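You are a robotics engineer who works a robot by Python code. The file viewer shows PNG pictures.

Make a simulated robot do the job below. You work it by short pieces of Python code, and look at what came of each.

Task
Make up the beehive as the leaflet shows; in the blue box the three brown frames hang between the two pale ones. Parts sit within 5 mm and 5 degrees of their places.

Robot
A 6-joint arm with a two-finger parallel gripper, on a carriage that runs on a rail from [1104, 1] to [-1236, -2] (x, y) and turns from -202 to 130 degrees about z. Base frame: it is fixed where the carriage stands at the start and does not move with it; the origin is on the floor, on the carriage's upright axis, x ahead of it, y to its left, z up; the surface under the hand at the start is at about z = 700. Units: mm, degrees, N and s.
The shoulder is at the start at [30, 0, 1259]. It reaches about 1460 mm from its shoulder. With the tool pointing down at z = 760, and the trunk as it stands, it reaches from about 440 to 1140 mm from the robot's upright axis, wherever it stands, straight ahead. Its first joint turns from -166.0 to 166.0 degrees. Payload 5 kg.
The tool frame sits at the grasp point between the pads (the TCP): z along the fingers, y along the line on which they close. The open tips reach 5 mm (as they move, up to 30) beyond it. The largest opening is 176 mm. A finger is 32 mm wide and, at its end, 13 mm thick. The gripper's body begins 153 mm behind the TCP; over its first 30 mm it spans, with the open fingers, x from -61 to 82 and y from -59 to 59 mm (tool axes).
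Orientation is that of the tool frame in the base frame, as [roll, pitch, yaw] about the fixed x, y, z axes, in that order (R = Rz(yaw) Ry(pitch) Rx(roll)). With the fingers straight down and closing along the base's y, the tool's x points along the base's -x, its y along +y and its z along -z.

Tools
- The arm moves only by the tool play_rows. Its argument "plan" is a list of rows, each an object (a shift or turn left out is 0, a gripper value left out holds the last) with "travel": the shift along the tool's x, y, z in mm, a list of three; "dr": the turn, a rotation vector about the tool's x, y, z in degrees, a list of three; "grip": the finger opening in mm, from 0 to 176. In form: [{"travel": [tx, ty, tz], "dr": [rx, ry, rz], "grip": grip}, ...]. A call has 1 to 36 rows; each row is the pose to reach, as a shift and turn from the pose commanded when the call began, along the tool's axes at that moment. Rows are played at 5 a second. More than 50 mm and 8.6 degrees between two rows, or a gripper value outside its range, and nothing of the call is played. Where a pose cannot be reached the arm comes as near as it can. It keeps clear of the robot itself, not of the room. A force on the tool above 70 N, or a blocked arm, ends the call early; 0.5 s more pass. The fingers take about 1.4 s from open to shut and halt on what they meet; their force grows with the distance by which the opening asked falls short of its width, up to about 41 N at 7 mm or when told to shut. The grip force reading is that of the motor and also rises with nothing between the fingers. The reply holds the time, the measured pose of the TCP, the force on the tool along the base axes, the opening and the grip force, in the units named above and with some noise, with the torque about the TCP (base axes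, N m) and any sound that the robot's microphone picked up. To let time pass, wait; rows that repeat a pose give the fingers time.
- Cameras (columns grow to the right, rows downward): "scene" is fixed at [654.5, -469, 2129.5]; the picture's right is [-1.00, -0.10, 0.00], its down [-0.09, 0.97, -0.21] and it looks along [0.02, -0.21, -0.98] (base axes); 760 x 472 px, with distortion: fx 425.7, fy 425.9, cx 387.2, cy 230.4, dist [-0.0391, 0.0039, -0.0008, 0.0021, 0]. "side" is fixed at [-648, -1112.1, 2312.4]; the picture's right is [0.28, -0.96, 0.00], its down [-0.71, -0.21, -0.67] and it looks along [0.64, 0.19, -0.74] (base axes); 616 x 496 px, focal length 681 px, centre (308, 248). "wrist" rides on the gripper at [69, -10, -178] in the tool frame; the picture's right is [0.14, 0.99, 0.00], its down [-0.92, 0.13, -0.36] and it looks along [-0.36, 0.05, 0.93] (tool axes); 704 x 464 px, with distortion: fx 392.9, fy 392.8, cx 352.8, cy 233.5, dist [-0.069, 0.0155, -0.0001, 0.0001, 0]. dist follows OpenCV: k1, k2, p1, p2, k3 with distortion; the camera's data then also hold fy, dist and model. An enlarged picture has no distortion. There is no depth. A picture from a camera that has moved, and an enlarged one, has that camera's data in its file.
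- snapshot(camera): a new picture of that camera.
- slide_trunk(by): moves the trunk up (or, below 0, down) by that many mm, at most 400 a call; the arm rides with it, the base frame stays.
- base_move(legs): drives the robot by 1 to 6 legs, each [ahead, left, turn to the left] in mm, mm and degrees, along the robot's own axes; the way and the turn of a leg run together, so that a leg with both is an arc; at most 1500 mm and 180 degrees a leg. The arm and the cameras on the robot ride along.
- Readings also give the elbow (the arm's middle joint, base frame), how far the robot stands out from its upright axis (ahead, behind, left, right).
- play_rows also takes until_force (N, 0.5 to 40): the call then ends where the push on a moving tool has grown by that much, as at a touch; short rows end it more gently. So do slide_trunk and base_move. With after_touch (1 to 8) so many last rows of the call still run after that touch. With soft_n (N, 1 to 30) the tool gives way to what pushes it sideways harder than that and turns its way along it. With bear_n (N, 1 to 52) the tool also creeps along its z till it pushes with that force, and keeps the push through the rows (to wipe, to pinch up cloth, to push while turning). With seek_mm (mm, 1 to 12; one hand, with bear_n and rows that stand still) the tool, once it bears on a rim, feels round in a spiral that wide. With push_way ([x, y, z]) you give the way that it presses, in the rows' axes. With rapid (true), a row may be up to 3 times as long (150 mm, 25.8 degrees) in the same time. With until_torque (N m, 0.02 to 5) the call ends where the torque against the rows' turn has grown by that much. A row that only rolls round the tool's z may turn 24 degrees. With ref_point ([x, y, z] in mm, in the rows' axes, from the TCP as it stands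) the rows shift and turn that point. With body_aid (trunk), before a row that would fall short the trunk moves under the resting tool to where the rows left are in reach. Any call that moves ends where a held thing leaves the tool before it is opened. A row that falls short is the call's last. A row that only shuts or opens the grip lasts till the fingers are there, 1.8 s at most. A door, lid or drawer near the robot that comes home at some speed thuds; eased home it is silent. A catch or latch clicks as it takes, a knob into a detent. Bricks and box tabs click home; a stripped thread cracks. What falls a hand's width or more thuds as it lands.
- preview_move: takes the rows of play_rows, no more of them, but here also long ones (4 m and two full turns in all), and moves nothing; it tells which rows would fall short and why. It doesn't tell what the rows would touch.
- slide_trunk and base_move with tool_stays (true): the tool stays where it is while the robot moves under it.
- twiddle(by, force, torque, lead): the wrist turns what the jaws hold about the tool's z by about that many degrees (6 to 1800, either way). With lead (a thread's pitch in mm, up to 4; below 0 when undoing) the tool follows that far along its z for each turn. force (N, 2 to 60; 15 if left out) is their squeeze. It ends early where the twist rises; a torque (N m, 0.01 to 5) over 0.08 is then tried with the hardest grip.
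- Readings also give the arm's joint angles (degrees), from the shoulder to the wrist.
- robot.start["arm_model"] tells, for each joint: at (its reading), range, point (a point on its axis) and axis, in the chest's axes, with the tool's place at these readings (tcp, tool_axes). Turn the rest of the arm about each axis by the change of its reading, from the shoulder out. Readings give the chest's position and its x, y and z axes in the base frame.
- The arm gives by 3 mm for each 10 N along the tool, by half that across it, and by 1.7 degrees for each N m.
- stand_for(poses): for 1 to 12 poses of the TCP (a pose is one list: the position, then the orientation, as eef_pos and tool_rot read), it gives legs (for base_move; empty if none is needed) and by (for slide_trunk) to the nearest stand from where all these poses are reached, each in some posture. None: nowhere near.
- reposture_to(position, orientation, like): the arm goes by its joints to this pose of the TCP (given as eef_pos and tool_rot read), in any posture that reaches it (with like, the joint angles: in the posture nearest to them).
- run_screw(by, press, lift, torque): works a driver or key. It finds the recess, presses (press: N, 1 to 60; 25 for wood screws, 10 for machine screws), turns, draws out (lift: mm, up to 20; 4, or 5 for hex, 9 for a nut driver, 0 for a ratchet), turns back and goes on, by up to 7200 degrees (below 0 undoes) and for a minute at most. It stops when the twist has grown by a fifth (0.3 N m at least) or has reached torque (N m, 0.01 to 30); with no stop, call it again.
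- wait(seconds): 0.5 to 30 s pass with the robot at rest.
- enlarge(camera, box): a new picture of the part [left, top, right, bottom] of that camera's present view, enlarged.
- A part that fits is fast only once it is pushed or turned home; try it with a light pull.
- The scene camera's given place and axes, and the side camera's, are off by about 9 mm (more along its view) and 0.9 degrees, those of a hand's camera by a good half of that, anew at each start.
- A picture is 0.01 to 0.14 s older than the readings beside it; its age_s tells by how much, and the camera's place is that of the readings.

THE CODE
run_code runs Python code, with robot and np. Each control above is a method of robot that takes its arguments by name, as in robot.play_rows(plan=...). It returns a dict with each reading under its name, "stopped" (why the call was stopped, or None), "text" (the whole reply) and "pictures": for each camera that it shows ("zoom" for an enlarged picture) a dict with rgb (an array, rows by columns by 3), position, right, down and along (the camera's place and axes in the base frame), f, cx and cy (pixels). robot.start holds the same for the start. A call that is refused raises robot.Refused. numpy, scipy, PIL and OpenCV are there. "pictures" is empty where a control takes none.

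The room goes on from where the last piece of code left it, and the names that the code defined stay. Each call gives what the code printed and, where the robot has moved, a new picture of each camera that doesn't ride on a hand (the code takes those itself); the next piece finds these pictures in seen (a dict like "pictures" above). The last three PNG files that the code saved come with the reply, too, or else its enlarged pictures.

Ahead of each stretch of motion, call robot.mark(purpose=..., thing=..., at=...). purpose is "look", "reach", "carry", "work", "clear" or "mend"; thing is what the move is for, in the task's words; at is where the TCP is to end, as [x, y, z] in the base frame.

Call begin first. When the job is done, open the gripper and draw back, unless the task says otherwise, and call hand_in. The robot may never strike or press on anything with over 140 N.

Request:
begin()

```text
The code runs in /workdir/runs/start0.
time: 0.0
eef_pos: [99.9, -651.1, 1032.3]
tool_rot: [-180.0, 0.1, -180.0]
wrist_force: [-0.9, 0.2, 0.8]
ft_torque: [0.01, -0.01, 0.01]
grip_width: 176.1
grasp_force: 0.1
joint angles: [83.8, 34.7, 0.0, 119.1, 0.0, 26.2, -83.8]
elbow: [74.5, -403.1, 1769.1]
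trunk travel left (down, up): [-226.0, 124.0]
robot x, y, heading: [1.6, 1.2, 0.2]
stands out: [1334.0, 1467.0, 350.0, 771.0]
chest position: [0.1, -0.3, 1258.3]
chest axes: [[1.0, 0.0, 0.0], [0.0, 1.0, 0.0], [0.0, 0.0, 1.0]]
at 0 s; pictures: scene, side
```

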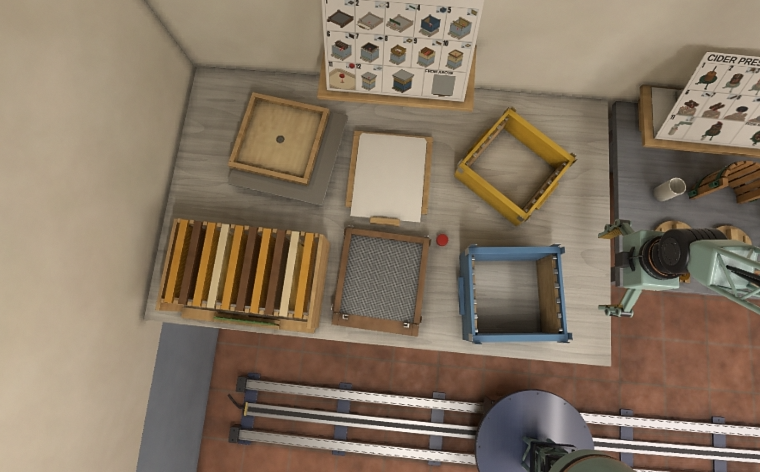

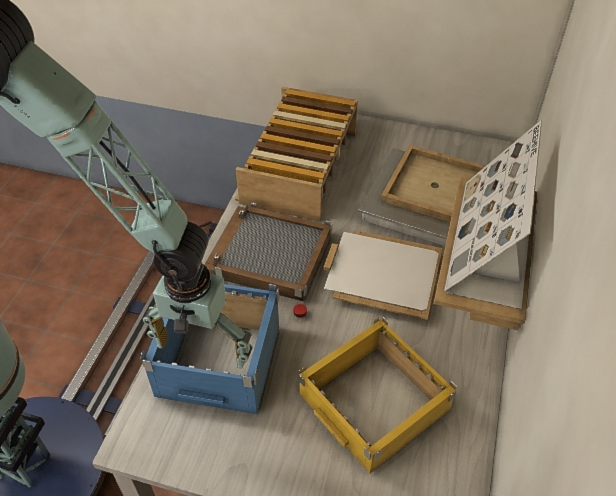

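```python
import numpy as np, cv2
from PIL import Image
print(robot.start.keys())
print(robot.start['arm_model'])
print(robot.start['text'])
def save(p,name):
    Image.fromarray(p['rgb']).save(name)
r=robot.enlarge(camera='scene',box=[310,0,490,110])
print(r.keys()); z=r['pictures']['zoom']; print({k:(v if k!='rgb' else v.shape) for k,v in z.items()})
save(z,'a.png')
r=robot.enlarge(camera='side',box=[430,110,560,310])
save(r['pictures']['zoom'],'b.png')
r=robot.snapshot(camera='wrist')
save(r['pictures']['wrist'],'c.png')
print({k:(v if k!='rgb' else v.shape) for k,v in r['pictures']['wrist'].items()})
```

```text
dict_keys(['stopped', 'text', 'time', 'eef_pos', 'tool_rot', 'wrist_force', 'ft_torque', 'grip_width', 'grasp_force', 'joint angles', 'elbow', 'trunk travel left (down, up)', 'robot x, y, heading', 'stands out', 'chest position', 'chest axes', 'pictures', 'arm_model'])
{'at': [83.81, 34.67, 0.0, 119.11, 0.0, 26.22, -83.81], 'range': [[-164.0, 164.0], [-84.0, 118.0], [0.0, 0.0], [2.0, 147.0], [-164.0, 164.0], [-115.0, 115.0], [-172.0, 172.0]], 'point': [[30.0, 0.0, -178.0], [30.0, 0.0, 0.0], [42.0, -110.2, 160.3], [73.8, -404.2, 508.6], [85.4, -510.5, 393.5], [100.6, -651.0, 106.5], [100.6, -651.0, 36.5]], 'axis': [[0.0, 0.0, -1.0], [0.9942, 0.1078, 0.0], [0.0, 0.0, 0.0], [0.9942, 0.1078, 0.0], [0.0477, -0.4393, -0.8971], [0.9942, 0.1079, 0.0], [0.0, 0.0, -1.0]], 'slides': [False, False, False, False, False, False, False], 'tcp': [100.6, -651.0, -226.5], 'tool_axes': [[-1.0, -0.0001, 0.0], [-0.0001, 1.0, 0.0], [0.0, 0.0, -1.0]]}
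time: 0.0
eef_pos: [99.9, -651.1, 1032.3]
tool_rot: [-180.0, 0.1, -180.0]
wrist_force: [-0.9, 0.2, 0.8]
ft_torque: [0.01, -0.01, 0.01]
grip_width: 176.1
grasp_force: 0.1
joint angles: [83.8, 34.7, 0.0, 119.1, 0.0, 26.2, -83.8]
elbow: [74.5, -403.1, 1769.1]
trunk travel left (down, up): [-226.0, 124.0]
robot x, y, heading: [1.6, 1.2, 0.2]
stands out: [1334.0, 1467.0, 350.0, 771.0]
chest position: [0.1, -0.3, 1258.3]
chest axes: [[1.0, 0.0, 0.0], [0.0, 1.0, 0.0], [0.0, 0.0, 1.0]]
dict_keys(['stopped', 'text', '4.17 times; it has an f, cx and cy of its own', 'pictures'])
{'position': array([ 654.5, -469. , 2129.5]), 'right': array([-0.9953, -0.0964,  0.    ]), 'down': array([-0.0943,  0.9739, -0.2066]), 'along': array([ 0.0199, -0.2056, -0.9784]), 'f': 1776.0, 'cx': 327.1, 'cy': 974.0, 'age_s': 0.022, 'rgb': (473, 760, 3)}
{'position': array([  31.8, -659.9, 1210.6]), 'right': array([-1.380e-01,  9.904e-01,  5.000e-04]), 'down': array([0.9234, 0.1285, 0.3618]), 'along': array([ 0.3582,  0.0504, -0.9322]), 'f': 392.9, 'cx': 352.8, 'cy': 233.5, 'fy': 392.8, 'dist': array([-0.069 ,  0.0155, -0.0001,  0.0001,  0.    ]), 'model': 'radial', 'age_s': 0.048, 'rgb': (464, 704, 3)}
at 0 s; pictures: a.png, b.png, c.png
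```

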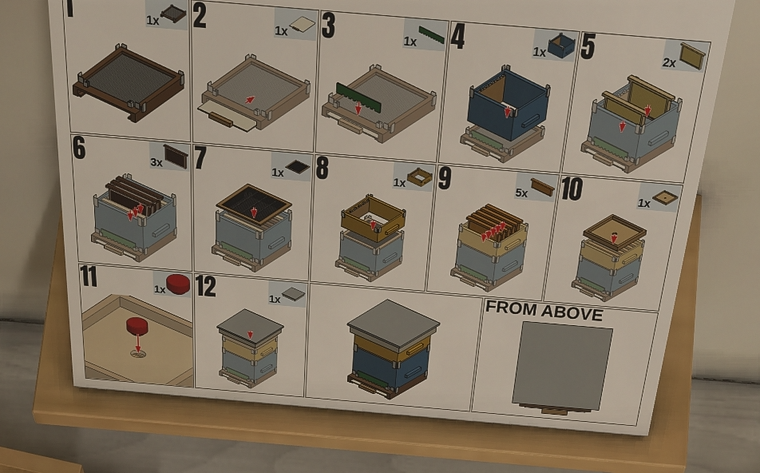

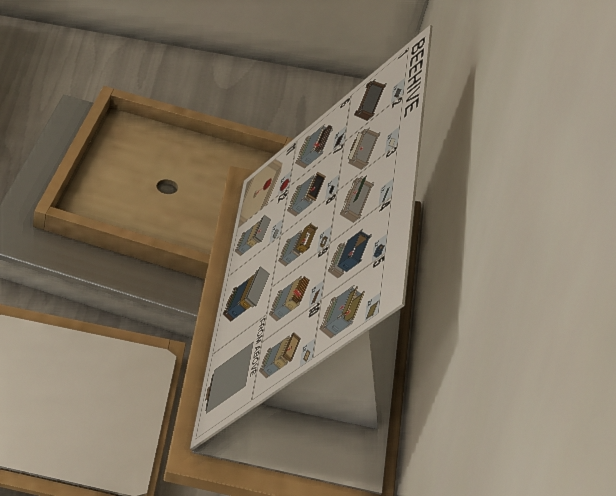

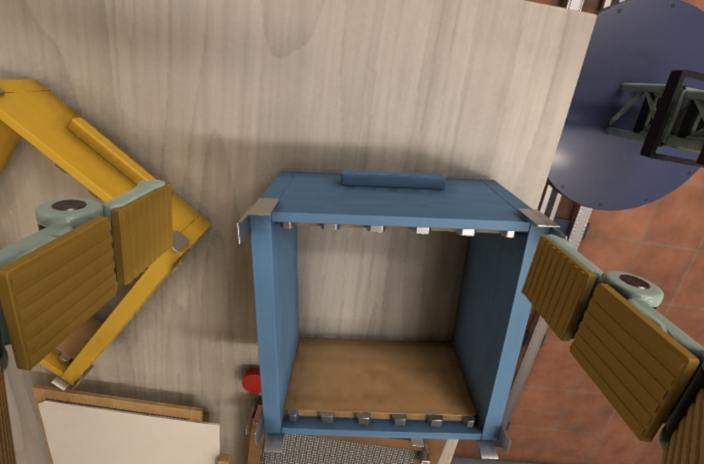

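```python
def zoom(cam,box,name,scale=1):
    r=robot.enlarge(camera=cam,box=box)
    z=r['pictures']['zoom']
    im=Image.fromarray(z['rgb'])
    if scale!=1: im=im.resize((int(im.width*scale),int(im.height*scale)),Image.LANCZOS)
    im.save(name)
    return z
zoom('scene',[320,0,400,50],'a.png',1.6)
zoom('scene',[395,0,485,55],'b.png',1.6)
zoom('scene',[320,30,420,95],'c.png',1.6)
```

```text
at 0 s; pictures: a.png, b.png, c.png
```

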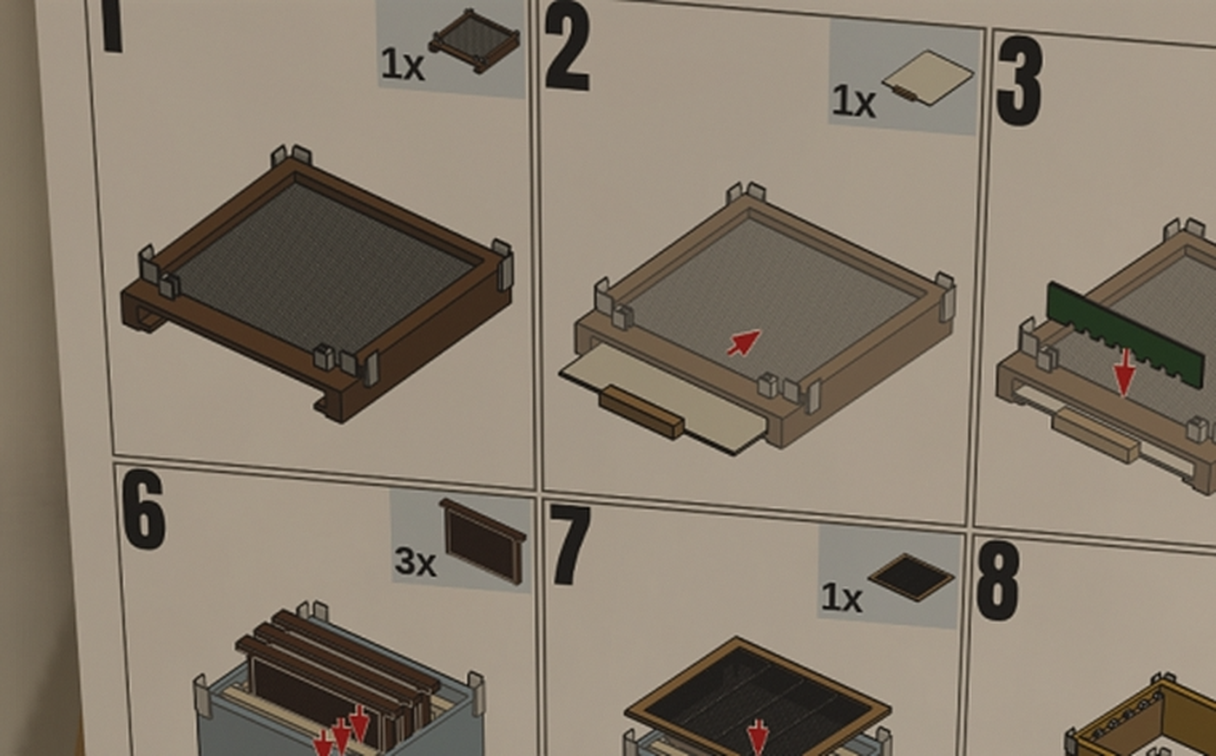

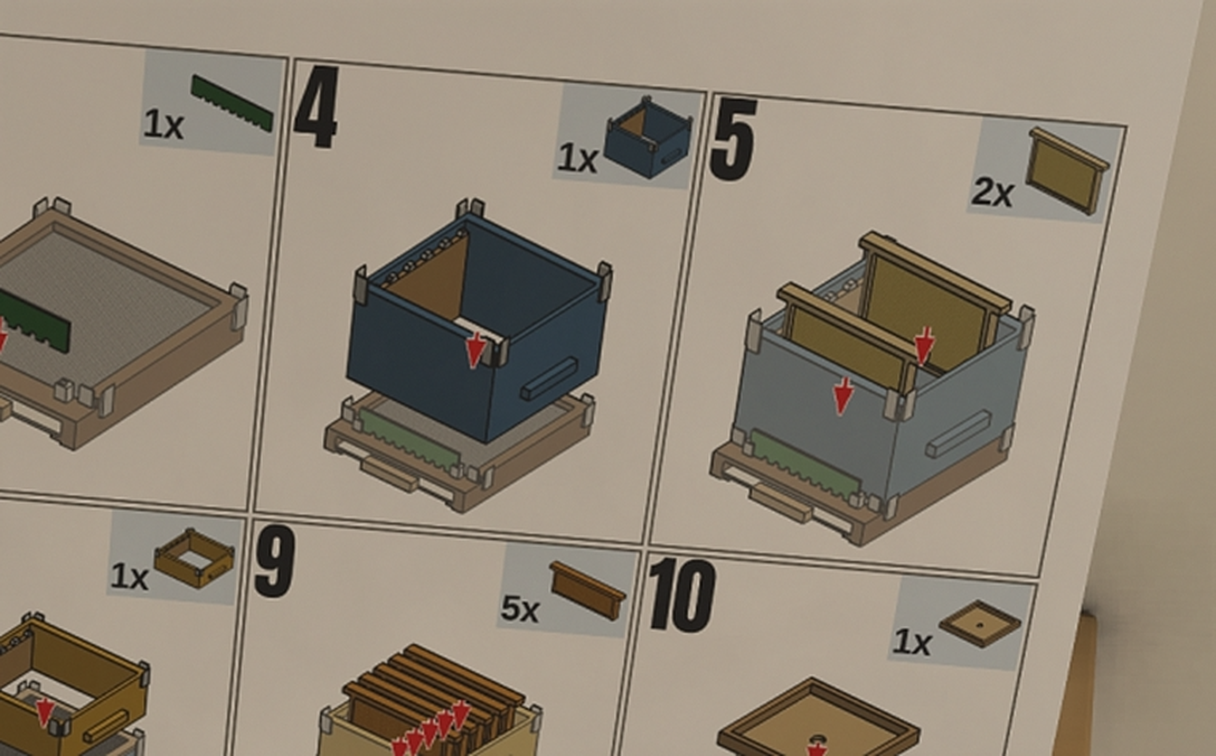

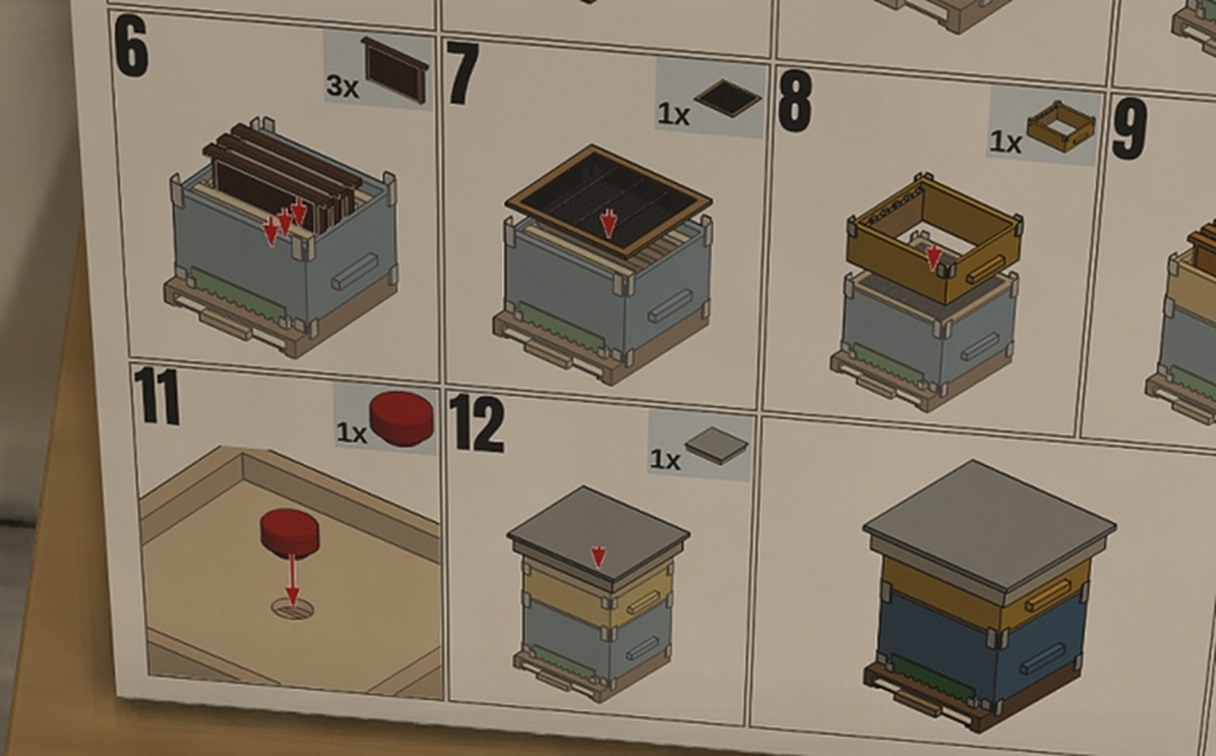

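```python
zoom('scene',[385,35,485,100],'a.png',1.6)
zoom('scene',[320,215,450,345],'b.png',1.6)
zoom('scene',[145,205,345,345],'c.png',1.6)
```

```text
at 0 s; pictures: a.png, b.png, c.png
```

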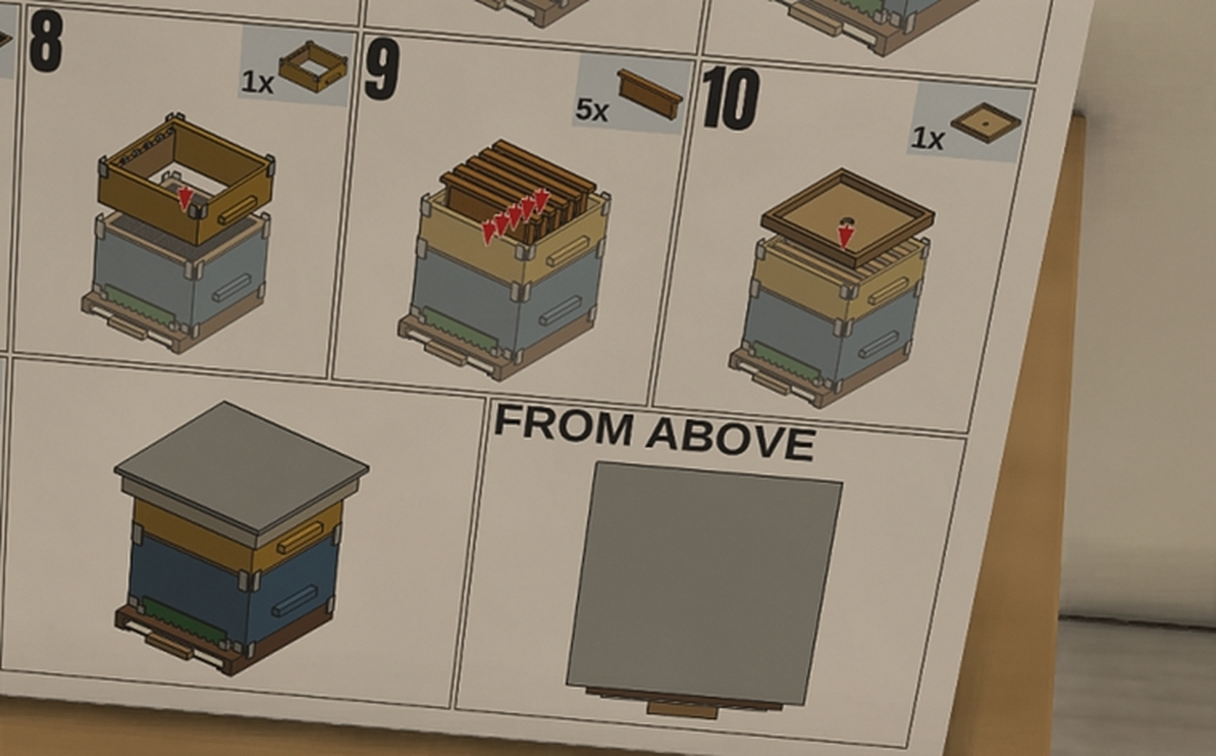

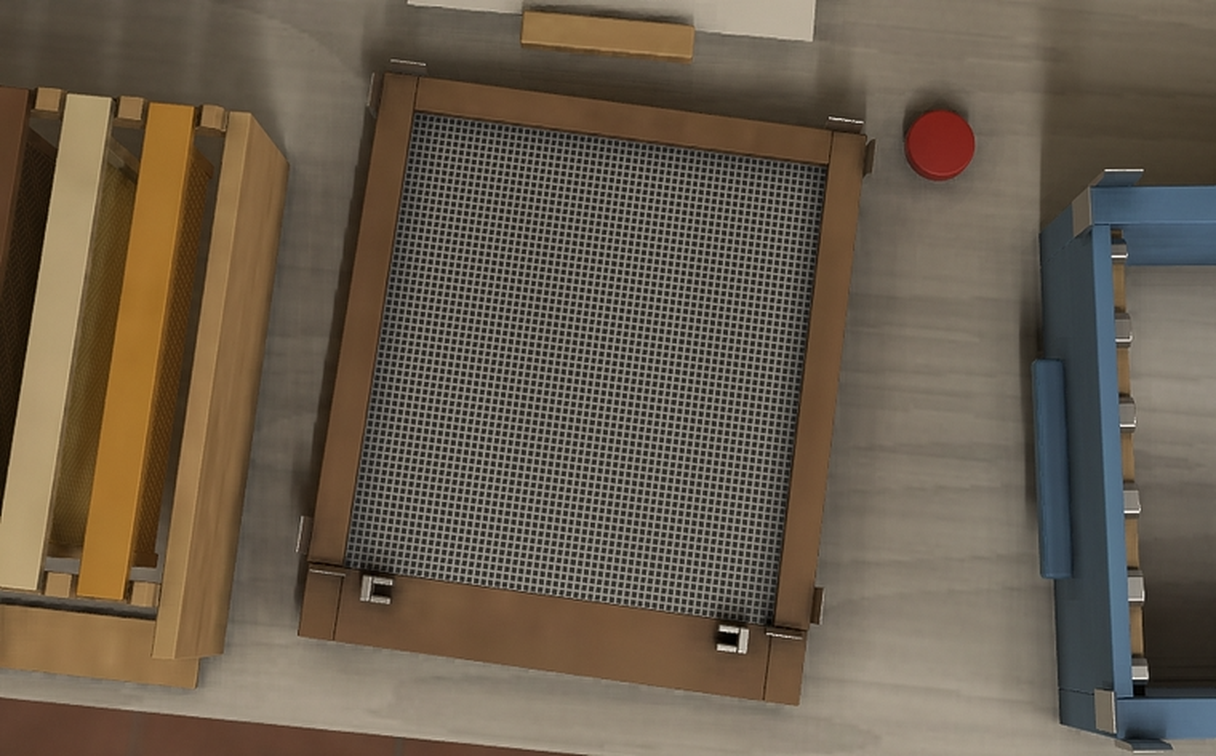

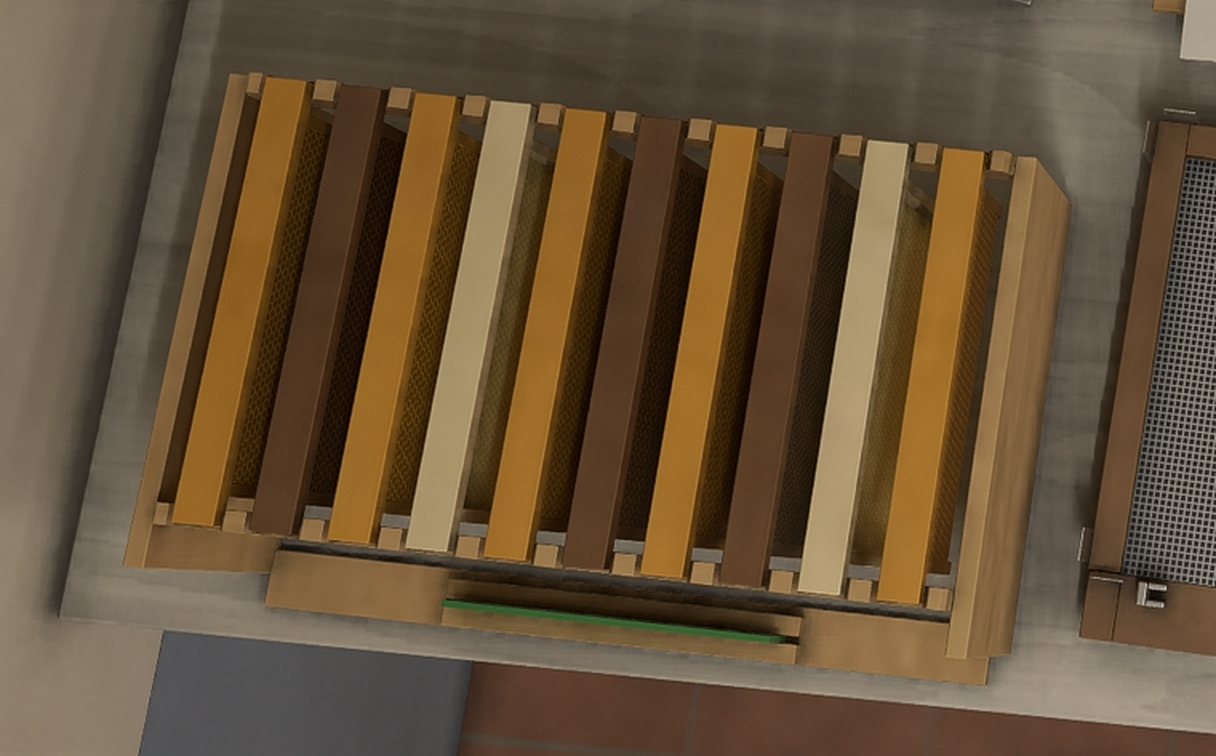

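```python
zoom('scene',[330,115,460,235],'a.png',1.6)
zoom('scene',[215,85,360,215],'b.png',1.6)
zoom('scene',[445,100,595,230],'c.png',1.6)
```

```text
at 0 s; pictures: a.png, b.png, c.png
```

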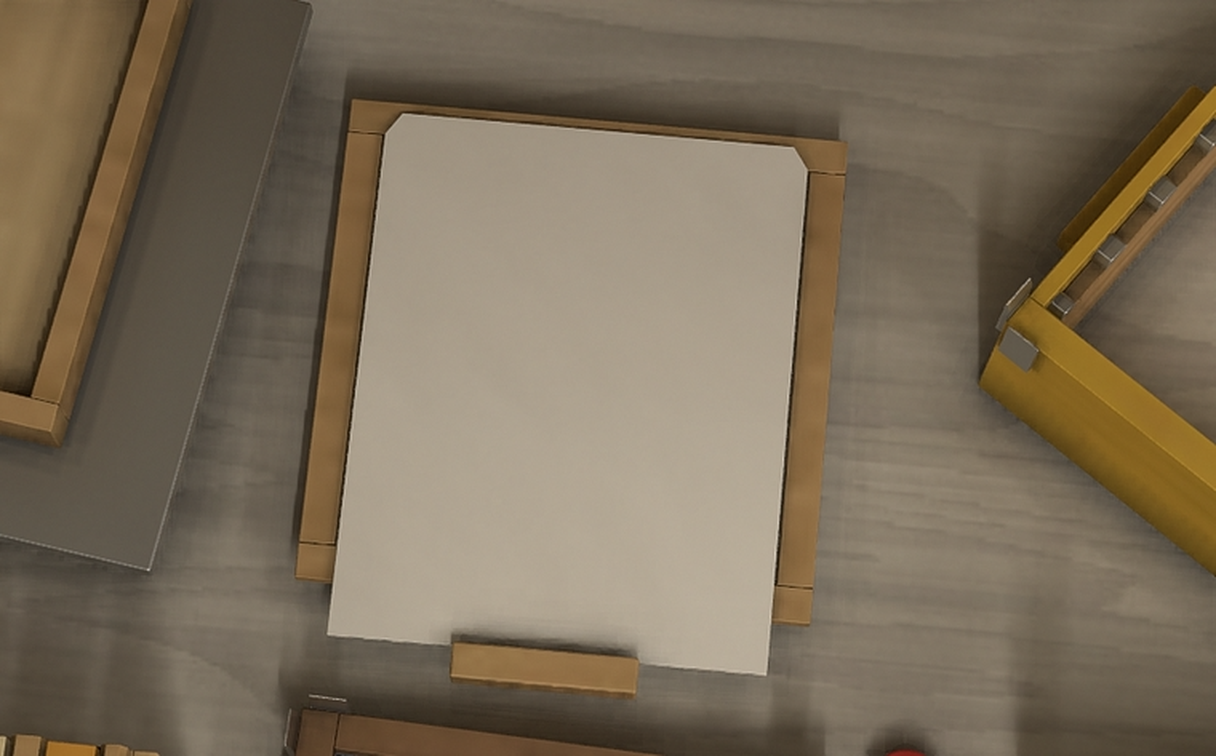

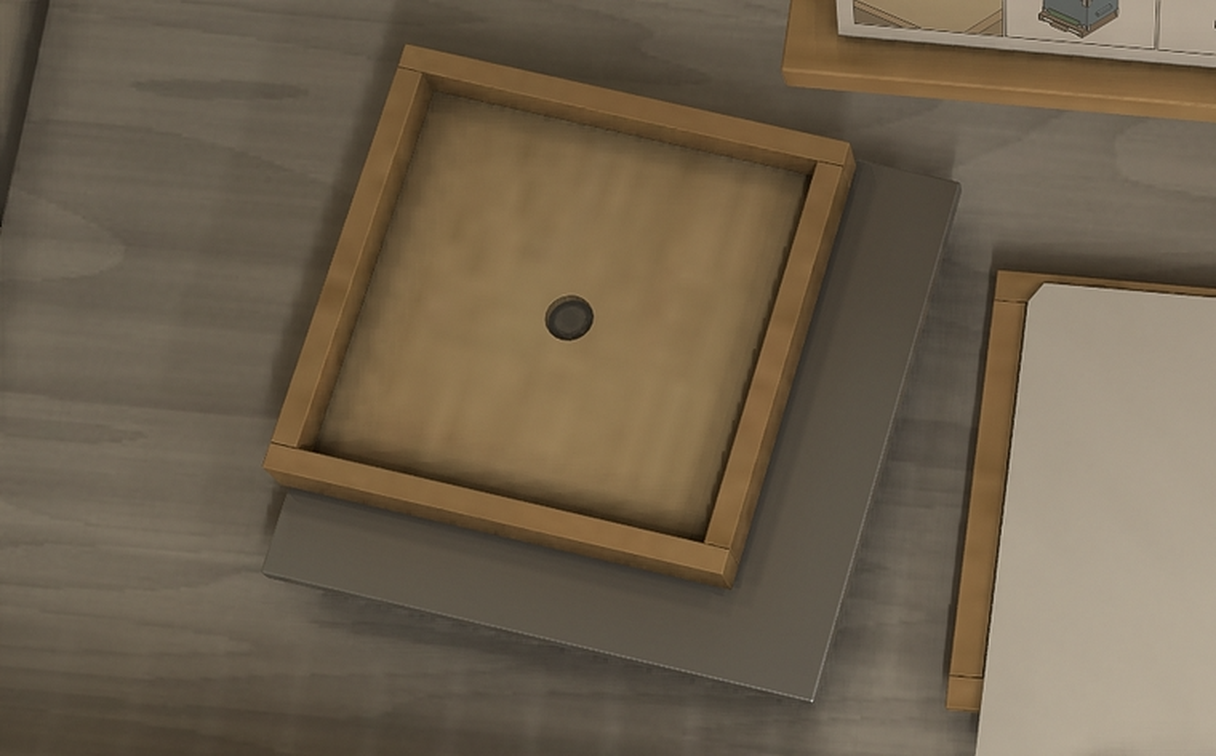

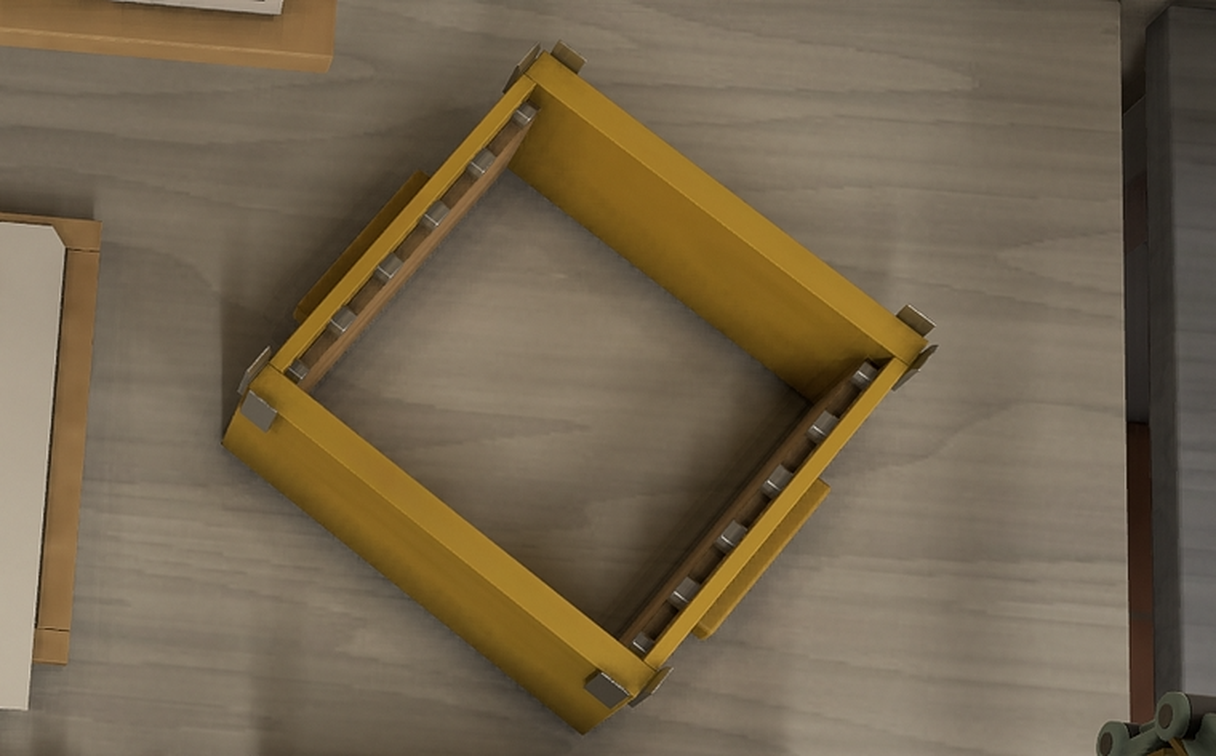

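```python
zoom('side',[310,200,460,330],'a.png',1.8)
zoom('side',[200,180,350,320],'b.png',1.8)
zoom('side',[220,75,380,230],'c.png',1.8)
```

```text
at 0 s; pictures: a.png, b.png, c.png
```

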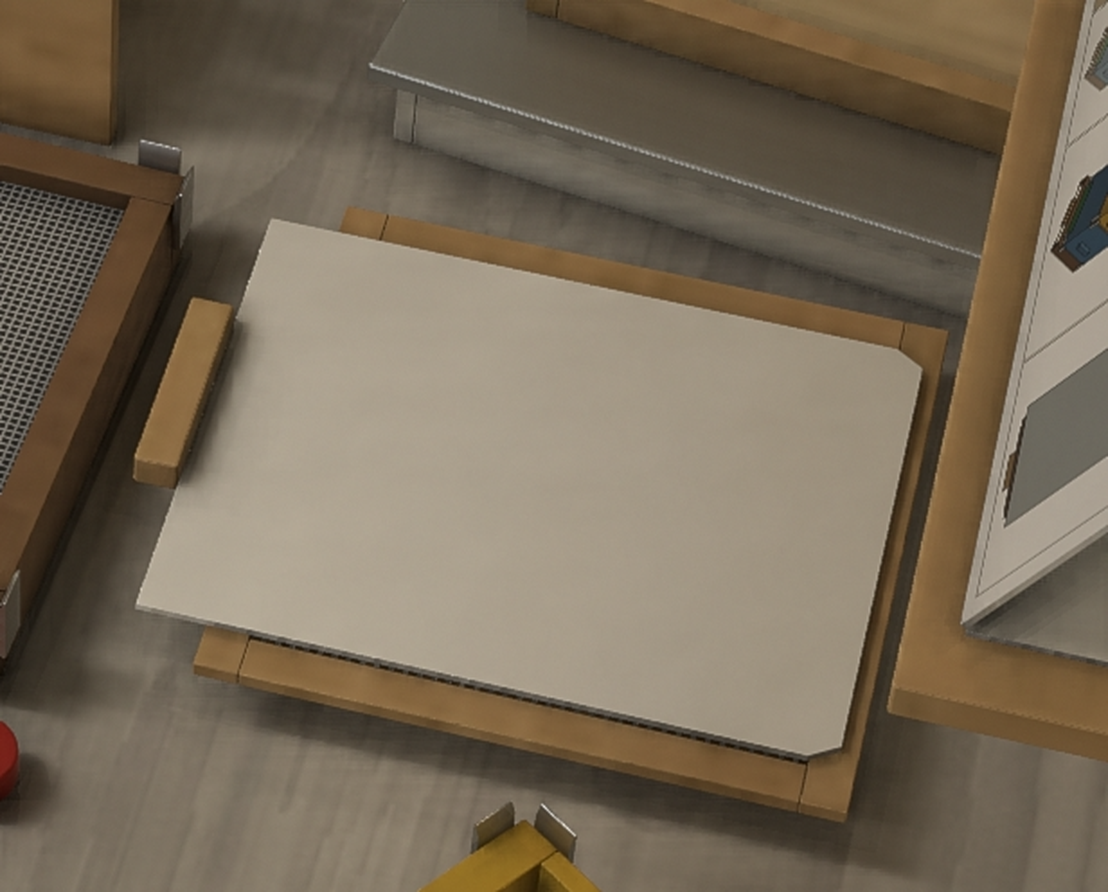

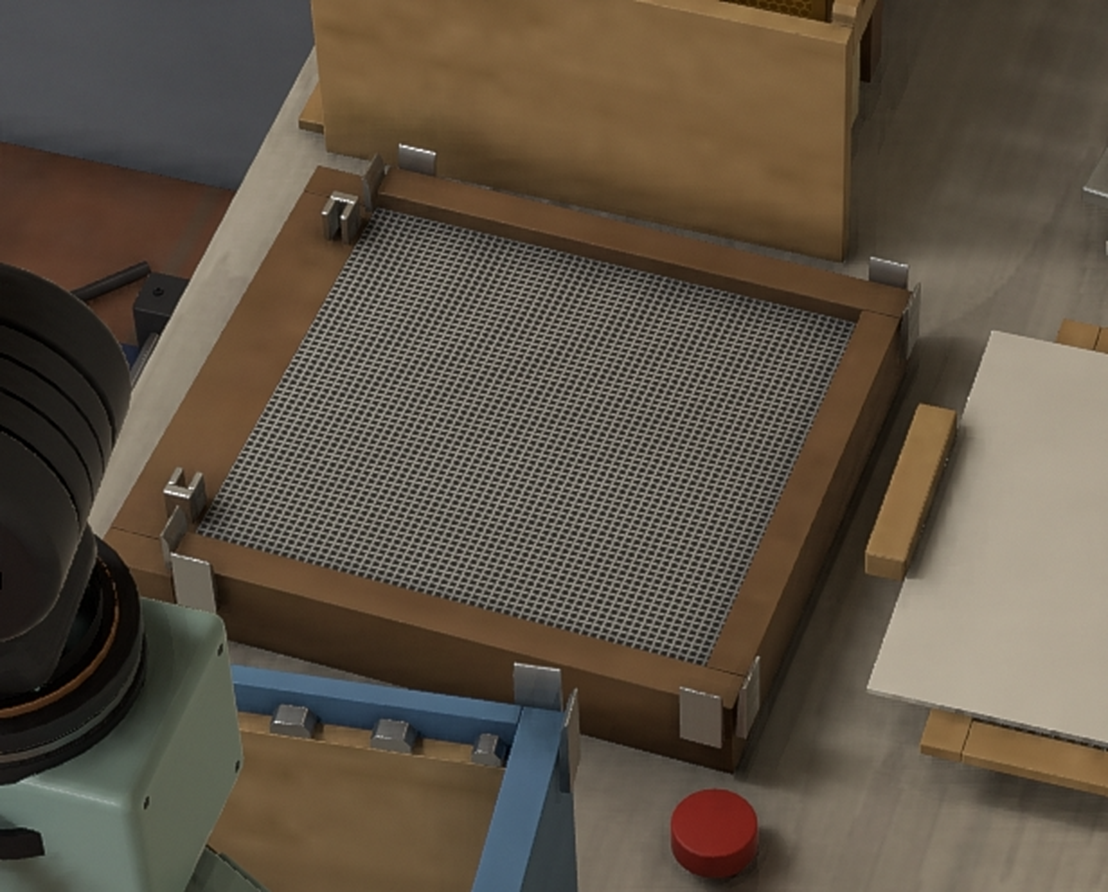

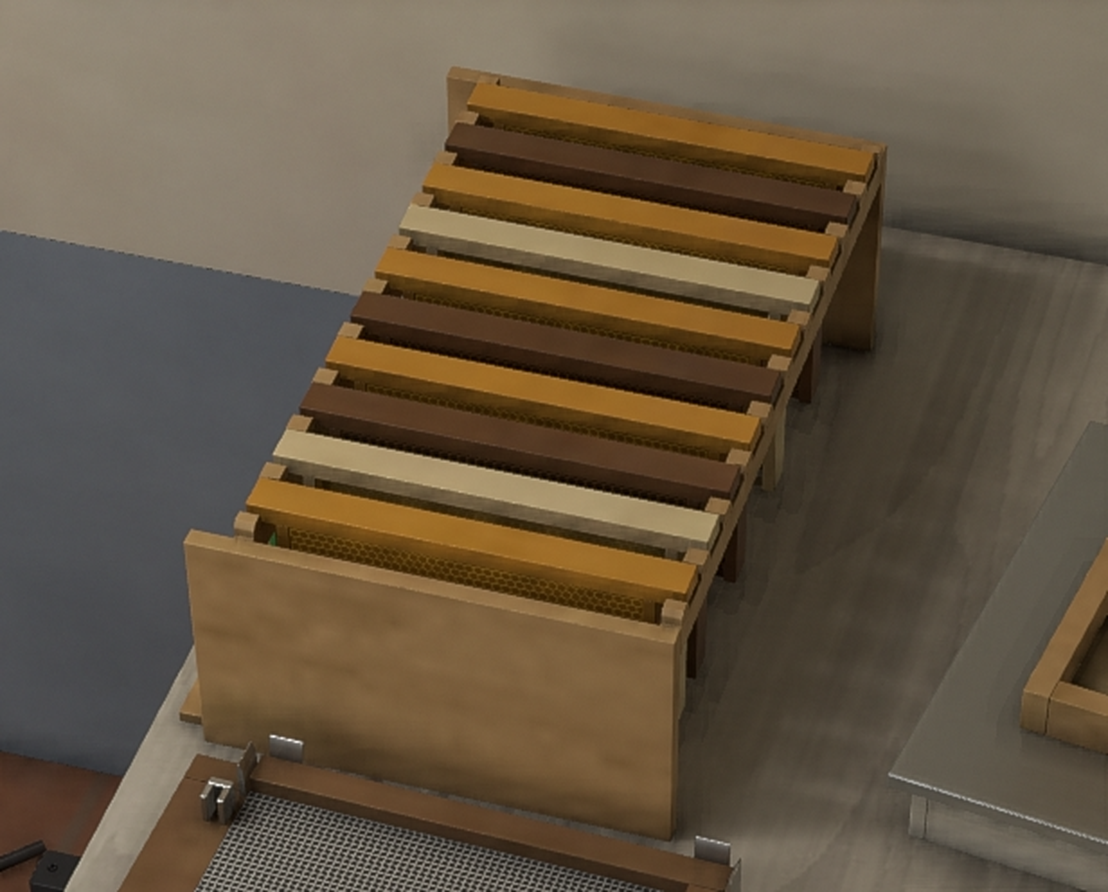

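```python
zoom('side',[350,135,490,260],'a.png',1.8)
zoom('side',[130,270,300,420],'b.png',1.8)
zoom('side',[290,310,470,480],'c.png',1.8)
```

```text
at 0 s; pictures: a.png, b.png, c.png
```

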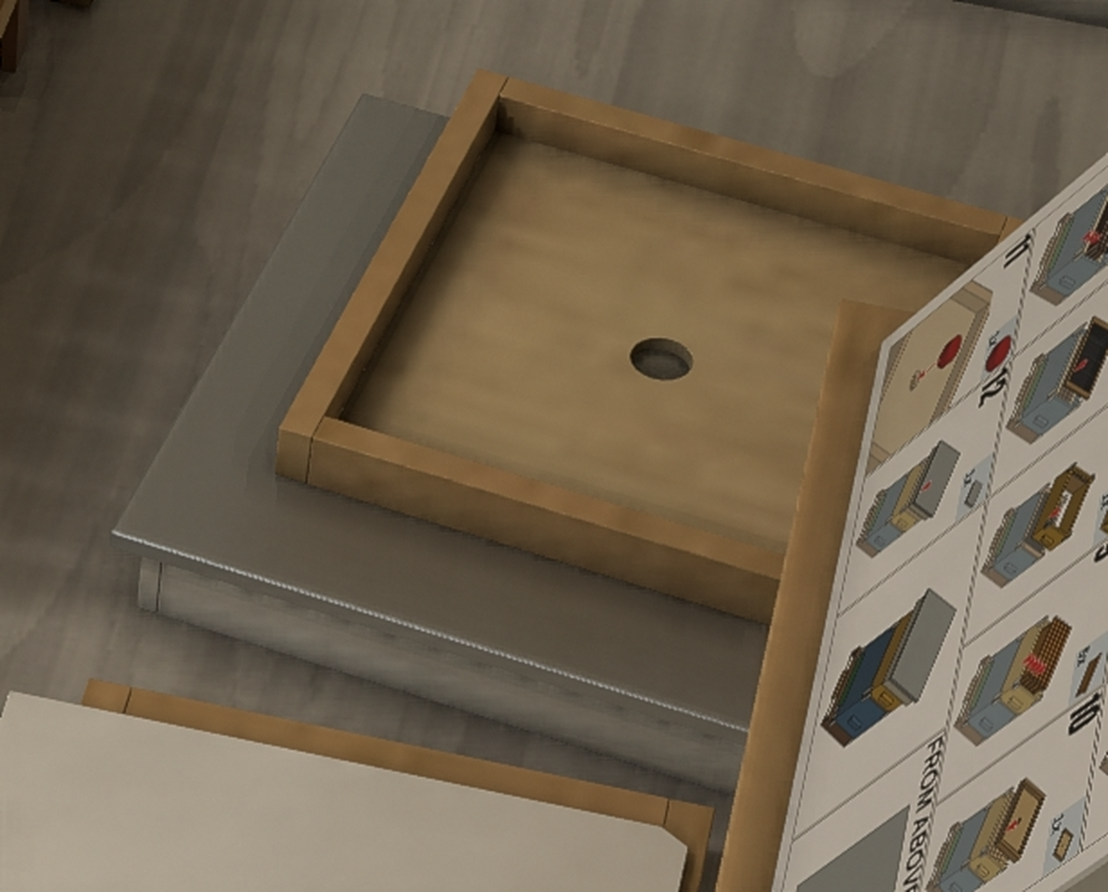

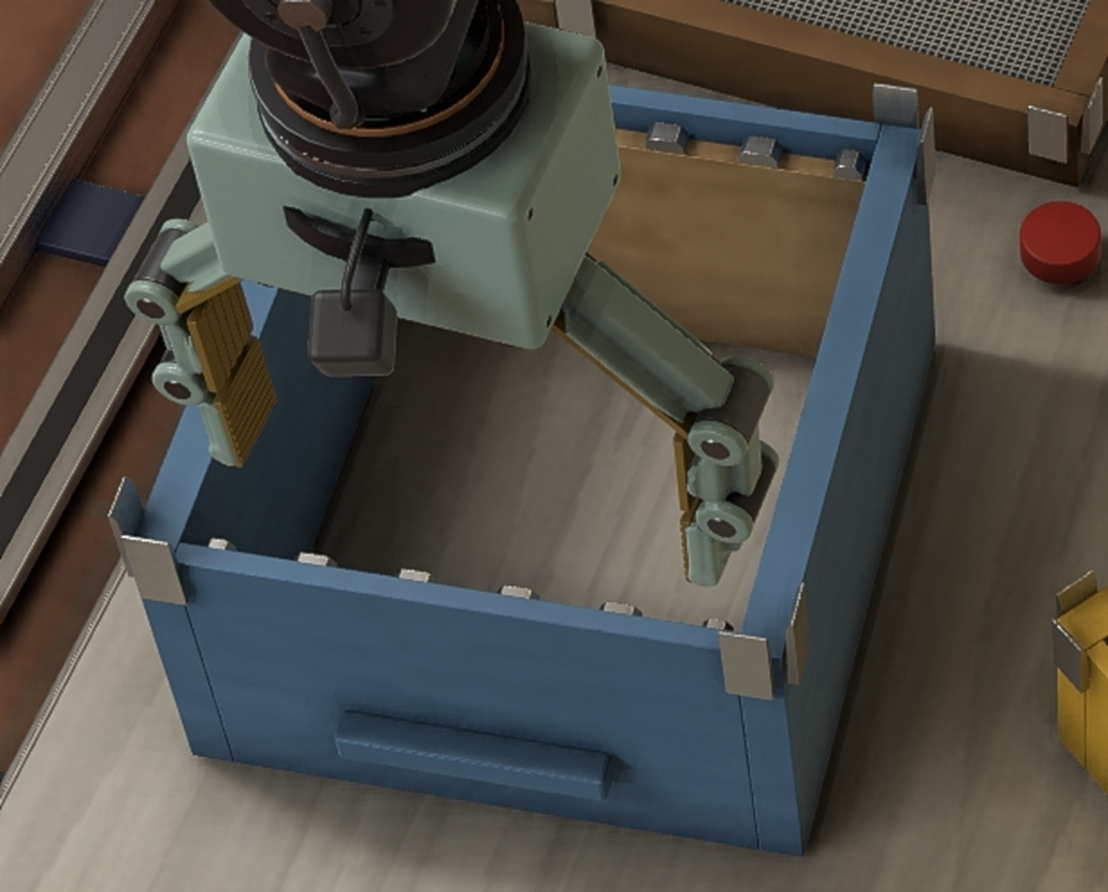

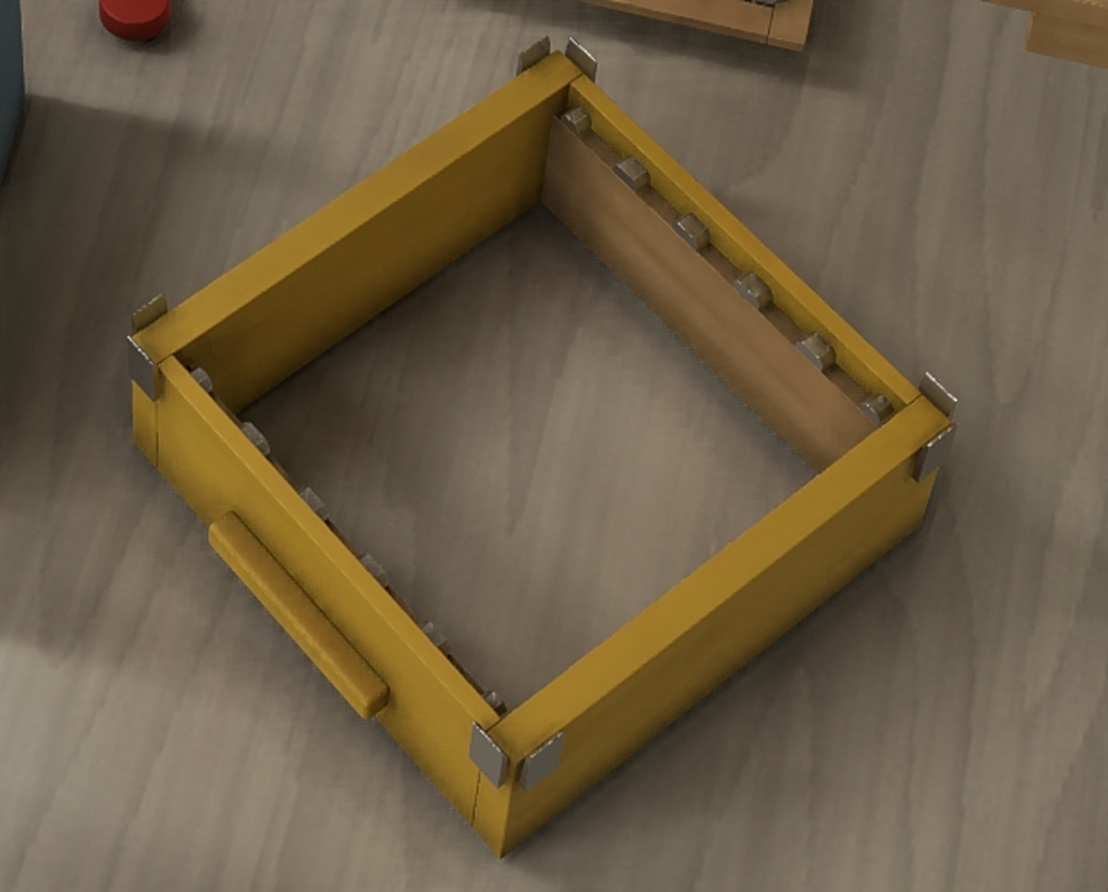

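```python
from scipy.spatial.transform import Rotation as Rot
from scipy.optimize import least_squares
from PIL import ImageDraw
np.set_printoptions(precision=1,suppress=True,linewidth=150)
V={}   # views
last=robot.start
def Rtool(r): return Rot.from_euler('xyz',r['tool_rot'],degrees=True).as_matrix()
def reg(key,cam,z,scale=1,state=None):
    d=dict(z); d['cam']=cam; d['scale']=scale
    st=state or last
    d['tcp']=np.array(st['eef_pos'],float); d['Rt']=Rtool(st)
    V[key]=d; return d
def Z(key,cam,box,name=None,scale=1.6):
    z=robot.enlarge(camera=cam,box=box)['pictures']['zoom']
    d=reg(key,cam,z,scale)
    if name: show(key,name)
    return d
def S(key,cam,name=None,scale=1.6):
    z=robot.snapshot(camera=cam)['pictures'][cam]
    d=reg(key,cam,z,scale)
    if name: show(key,name)
    return d
def img(key):
    d=V[key]; im=Image.fromarray(d['rgb']); s=d['scale']
    if s!=1: im=im.resize((int(im.width*s),int(im.height*s)),Image.LANCZOS)
    return im
def show(key,name): img(key).save(name)
CAL={'scene':np.zeros(6),'side':np.zeros(6),'wrist':np.zeros(6)}
def campose(d,cal=None):
    c=(cal or CAL)[d['cam']]
    R=np.array([d['right'],d['down'],d['along']],float).T
    U,_,Vt=np.linalg.svd(R); R=U@Vt
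    p=np.array(d['position'],float)+R@c[:3]
    return p,R@Rot.from_rotvec(np.radians(c[3:6])).as_matrix()
def norm(d,uv):
    s=d['scale']; u=(uv[0]+0.5)/s-0.5; v=(uv[1]+0.5)/s-0.5
    fx=d['f']; fy=d.get('fy',fx)
    if d.get('dist') is not None:
        K=np.array([[fx,0,d['cx']],[0,fy,d['cy']],[0,0,1]])
        return cv2.undistortPointsIter(np.array([[[u,v]]],float),K,np.array(d['dist'],float),None,None,(cv2.TERM_CRITERIA_COUNT,30,0))[0,0]
    return np.array([(u-d['cx'])/fx,(v-d['cy'])/fy])
def ray(key,uv,cal=None):
    d=V[key]; p,R=campose(d,cal); n=norm(d,uv); w=R@np.array([n[0],n[1],1.]); return p,w/np.linalg.norm(w)
def onz(key,uv,z):
    p,w=ray(key,uv); return p+w*(z-p[2])/w[2]
def onplane(key,uv,p0,n):
    p,w=ray(key,uv); n=np.array(n,float); return p+w*((np.array(p0)-p)@n)/(w@n)
def tri(obs,cal=None):
    A=np.zeros((3,3)); b=np.zeros(3); rs=[]
    for k,uv in obs:
        p,w=ray(k,uv,cal); M=np.eye(3)-np.outer(w,w); A+=M; b+=M@p; rs.append((p,M))
    X=np.linalg.solve(A,b); return X,[round(float(np.linalg.norm(M@(X-p))),1) for p,M in rs]
def proj(key,X,cal=None):
    d=V[key]; p,R=campose(d,cal); X=np.atleast_2d(np.array(X,float)); c=(X-p)@R
    x=c[:,0]/c[:,2]; y=c[:,1]/c[:,2]; fx=d['f']; fy=d.get('fy',fx)
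    if d.get('dist') is not None:
        k1,k2,p1,p2,k3=d['dist']; r2=x*x+y*y; g=1+k1*r2+k2*r2*r2+k3*r2**3
        x,y=x*g+2*p1*x*y+p2*(r2+2*x*x), y*g+p1*(r2+2*y*y)+2*p2*x*y
    s=d['scale']; return np.c_[(x*fx+d['cx']+0.5)*s-0.5,(y*fy+d['cy']+0.5)*s-0.5]
for k,c,b,s in [('s_floor','scene',[320,215,450,345],1.6),('s_rack','scene',[145,205,345,345],1.6),('s_tray','scene',[330,115,460,235],1.6),('s_crown','scene',[215,85,360,215],1.6),('s_yel','scene',[445,100,595,230],1.6),
  ('d_tray','side',[310,200,460,330],1.8),('d_floor','side',[200,180,350,320],1.8),('d_rack','side',[220,75,380,230],1.8),('d_crown','side',[350,135,490,260],1.8),('d_blue','side',[130,270,300,420],1.8),('d_yel','side',[290,310,470,480],1.8)]:
    Z(k,c,b,None,s)
P={
'tray_fl':[('s_tray',(328,634)),('d_tray',(272,219))],
'tray_fr':[('s_tray',(767,675)),('d_tray',(136,605))],
'tray_l':[('s_tray',(386,135)),('d_tray',(899,348))],
'tray_bl':[('s_tray',(403,113)),('d_tray',(921,367))],
'tray_r':[('s_tray',(807,170)),('d_tray',(808,755))],
'tray_br':[('s_tray',(793,147)),('d_tray',(842,747))],
'h_fl':[('s_tray',(451,677)),('d_tray',(192,298))],
'h_fr':[('s_tray',(636,694)),('d_tray',(135,460))],
'h_bl':[('s_tray',(453,643)),('d_tray',(234,305))],
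'h_br':[('s_tray',(638,660)),('d_tray',(177,466))],
'ex_fl':[('s_tray',(296,577)),('d_tray',(347,208))],
'ex_fr':[('s_tray',(810,624)),('d_tray',(194,664))],
'ex_bl':[('s_tray',(352,99)),('d_tray',(948,330))],
'ex_br':[('s_tray',(846,142)),('d_tray',(848,813))],
'fl_fl':[('s_floor',(298,635)),('d_floor',(318,166))],
'fl_bl_in':[('s_floor',(415,110)),('d_floor',(859,311))],
'fl_br_in':[('s_floor',(829,163)),('d_floor',(707,665))],
'plug':[('s_floor',(941,144)),('d_floor',(715,820))],
'roof_fr':[('s_crown',(812,701)),('d_crown',(112,533))],
'roof_fl':[('s_crown',(262,571)),('d_crown',(362,95))],
'cr_fr':[('s_crown',(724,584)),('d_crown',(279,430))],
'cr_fl':[('s_crown',(263,464)),('d_crown',(477,70))],
'cr_hole':[('s_crown',(569,317)),('d_crown',(661,358))],
'y1':[('s_yel',(544,51)),('d_yel',(948,420))],
'y2':[('s_yel',(927,343)),('d_yel',(513,757))],
'y4':[('s_yel',(249,386)),('d_yel',(558,52))],
'y3':[('s_yel',(636,696)),('d_yel',(138,337))],
'rk_fr':[('s_rack',(968,657)),('d_rack',(185,541))],
'rk_br':[('s_rack',(1036,157)),('d_rack',(678,641))],
'rk_fl':[('s_rack',(124,565)),('d_rack',(452,67))],
'rk_bl':[('s_rack',(229,74)),('d_rack',(886,147))],
'rk_br0':[('s_rack',(1071,205)),('d_rack',(673,838))],
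}
for k,o in P.items(): print(k,*tri(o))
Z('s_blue','scene',[440,230,590,355],'a.png')
Z('s_green','scene',[200,295,300,335],'b.png')
```

```text
tray_fl [ 812.7 -803.2  738.3] [3.1, 3.1]
tray_fr [ 576.4 -803.2  736.8] [2.5, 2.5]
tray_l [  814.2 -1093.6   736.2] [4.6, 4.6]
tray_bl [  805.5 -1105.9   737.4] [3.4, 3.4]
tray_r [  577.7 -1094.4   735.4] [3.2, 3.2]
tray_br [  586.4 -1107.5   734.7] [3.0, 3.0]
h_fl [ 743.7 -783.   750.6] [2.9, 2.9]
h_fr [ 645.3 -783.5  748.8] [2.6, 2.6]
h_bl [ 744.8 -802.   750.3] [3.3, 3.3]
h_br [ 646.1 -802.   749.8] [3.0, 3.0]
ex_fl [ 834.1 -834.1  733.2] [3.0, 3.0]
ex_fr [ 555.4 -834.6  732.5] [2.6, 2.6]
ex_bl [  835.6 -1114.    732.5] [3.6, 3.6]
ex_br [  556.8 -1115.6   729.9] [3.1, 3.1]
fl_fl [ 831.6 -439.7  737.2] [1.6, 1.6]
fl_bl_in [ 800.2 -738.   746.9] [2.0, 2.0]
fl_br_in [ 562.  -730.3  747. ] [2.2, 2.2]
plug [ 496.4 -753.1  720.1] [2.5, 2.5]
roof_fr [ 910.4 -825.6  751. ] [3.0, 3.0]
roof_fl [1243.7 -873.3  752.5] [3.7, 3.7]
cr_fr [ 966.6 -886.   778.4] [6.1, 6.1]
cr_fl [1241.3 -928.6  783. ] [3.4, 3.4]
cr_hole [ 1085.1 -1046.8   760.1] [4.0, 4.0]
y1 [  307.  -1219.1   793.3] [2.2, 2.2]
y2 [   80.5 -1055.7   794.6] [1.9, 1.9]
y4 [ 468.2 -992.8  793.1] [2.3, 2.3]
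y3 [ 241.8 -830.9  794.2] [2.9, 2.9]
rk_fr [ 875.9 -425.8  858.2] [1.9, 1.9]
rk_br [ 876.1 -709.3  854.3] [3.8, 3.8]
rk_fl [1347.6 -430.9  858.4] [3.0, 3.0]
rk_bl [1350.4 -713.1  851.2] [3.5, 3.5]
rk_br0 [ 876.1 -708.7  701. ] [3.7, 3.7]
at 0 s; pictures: a.png, b.png
```

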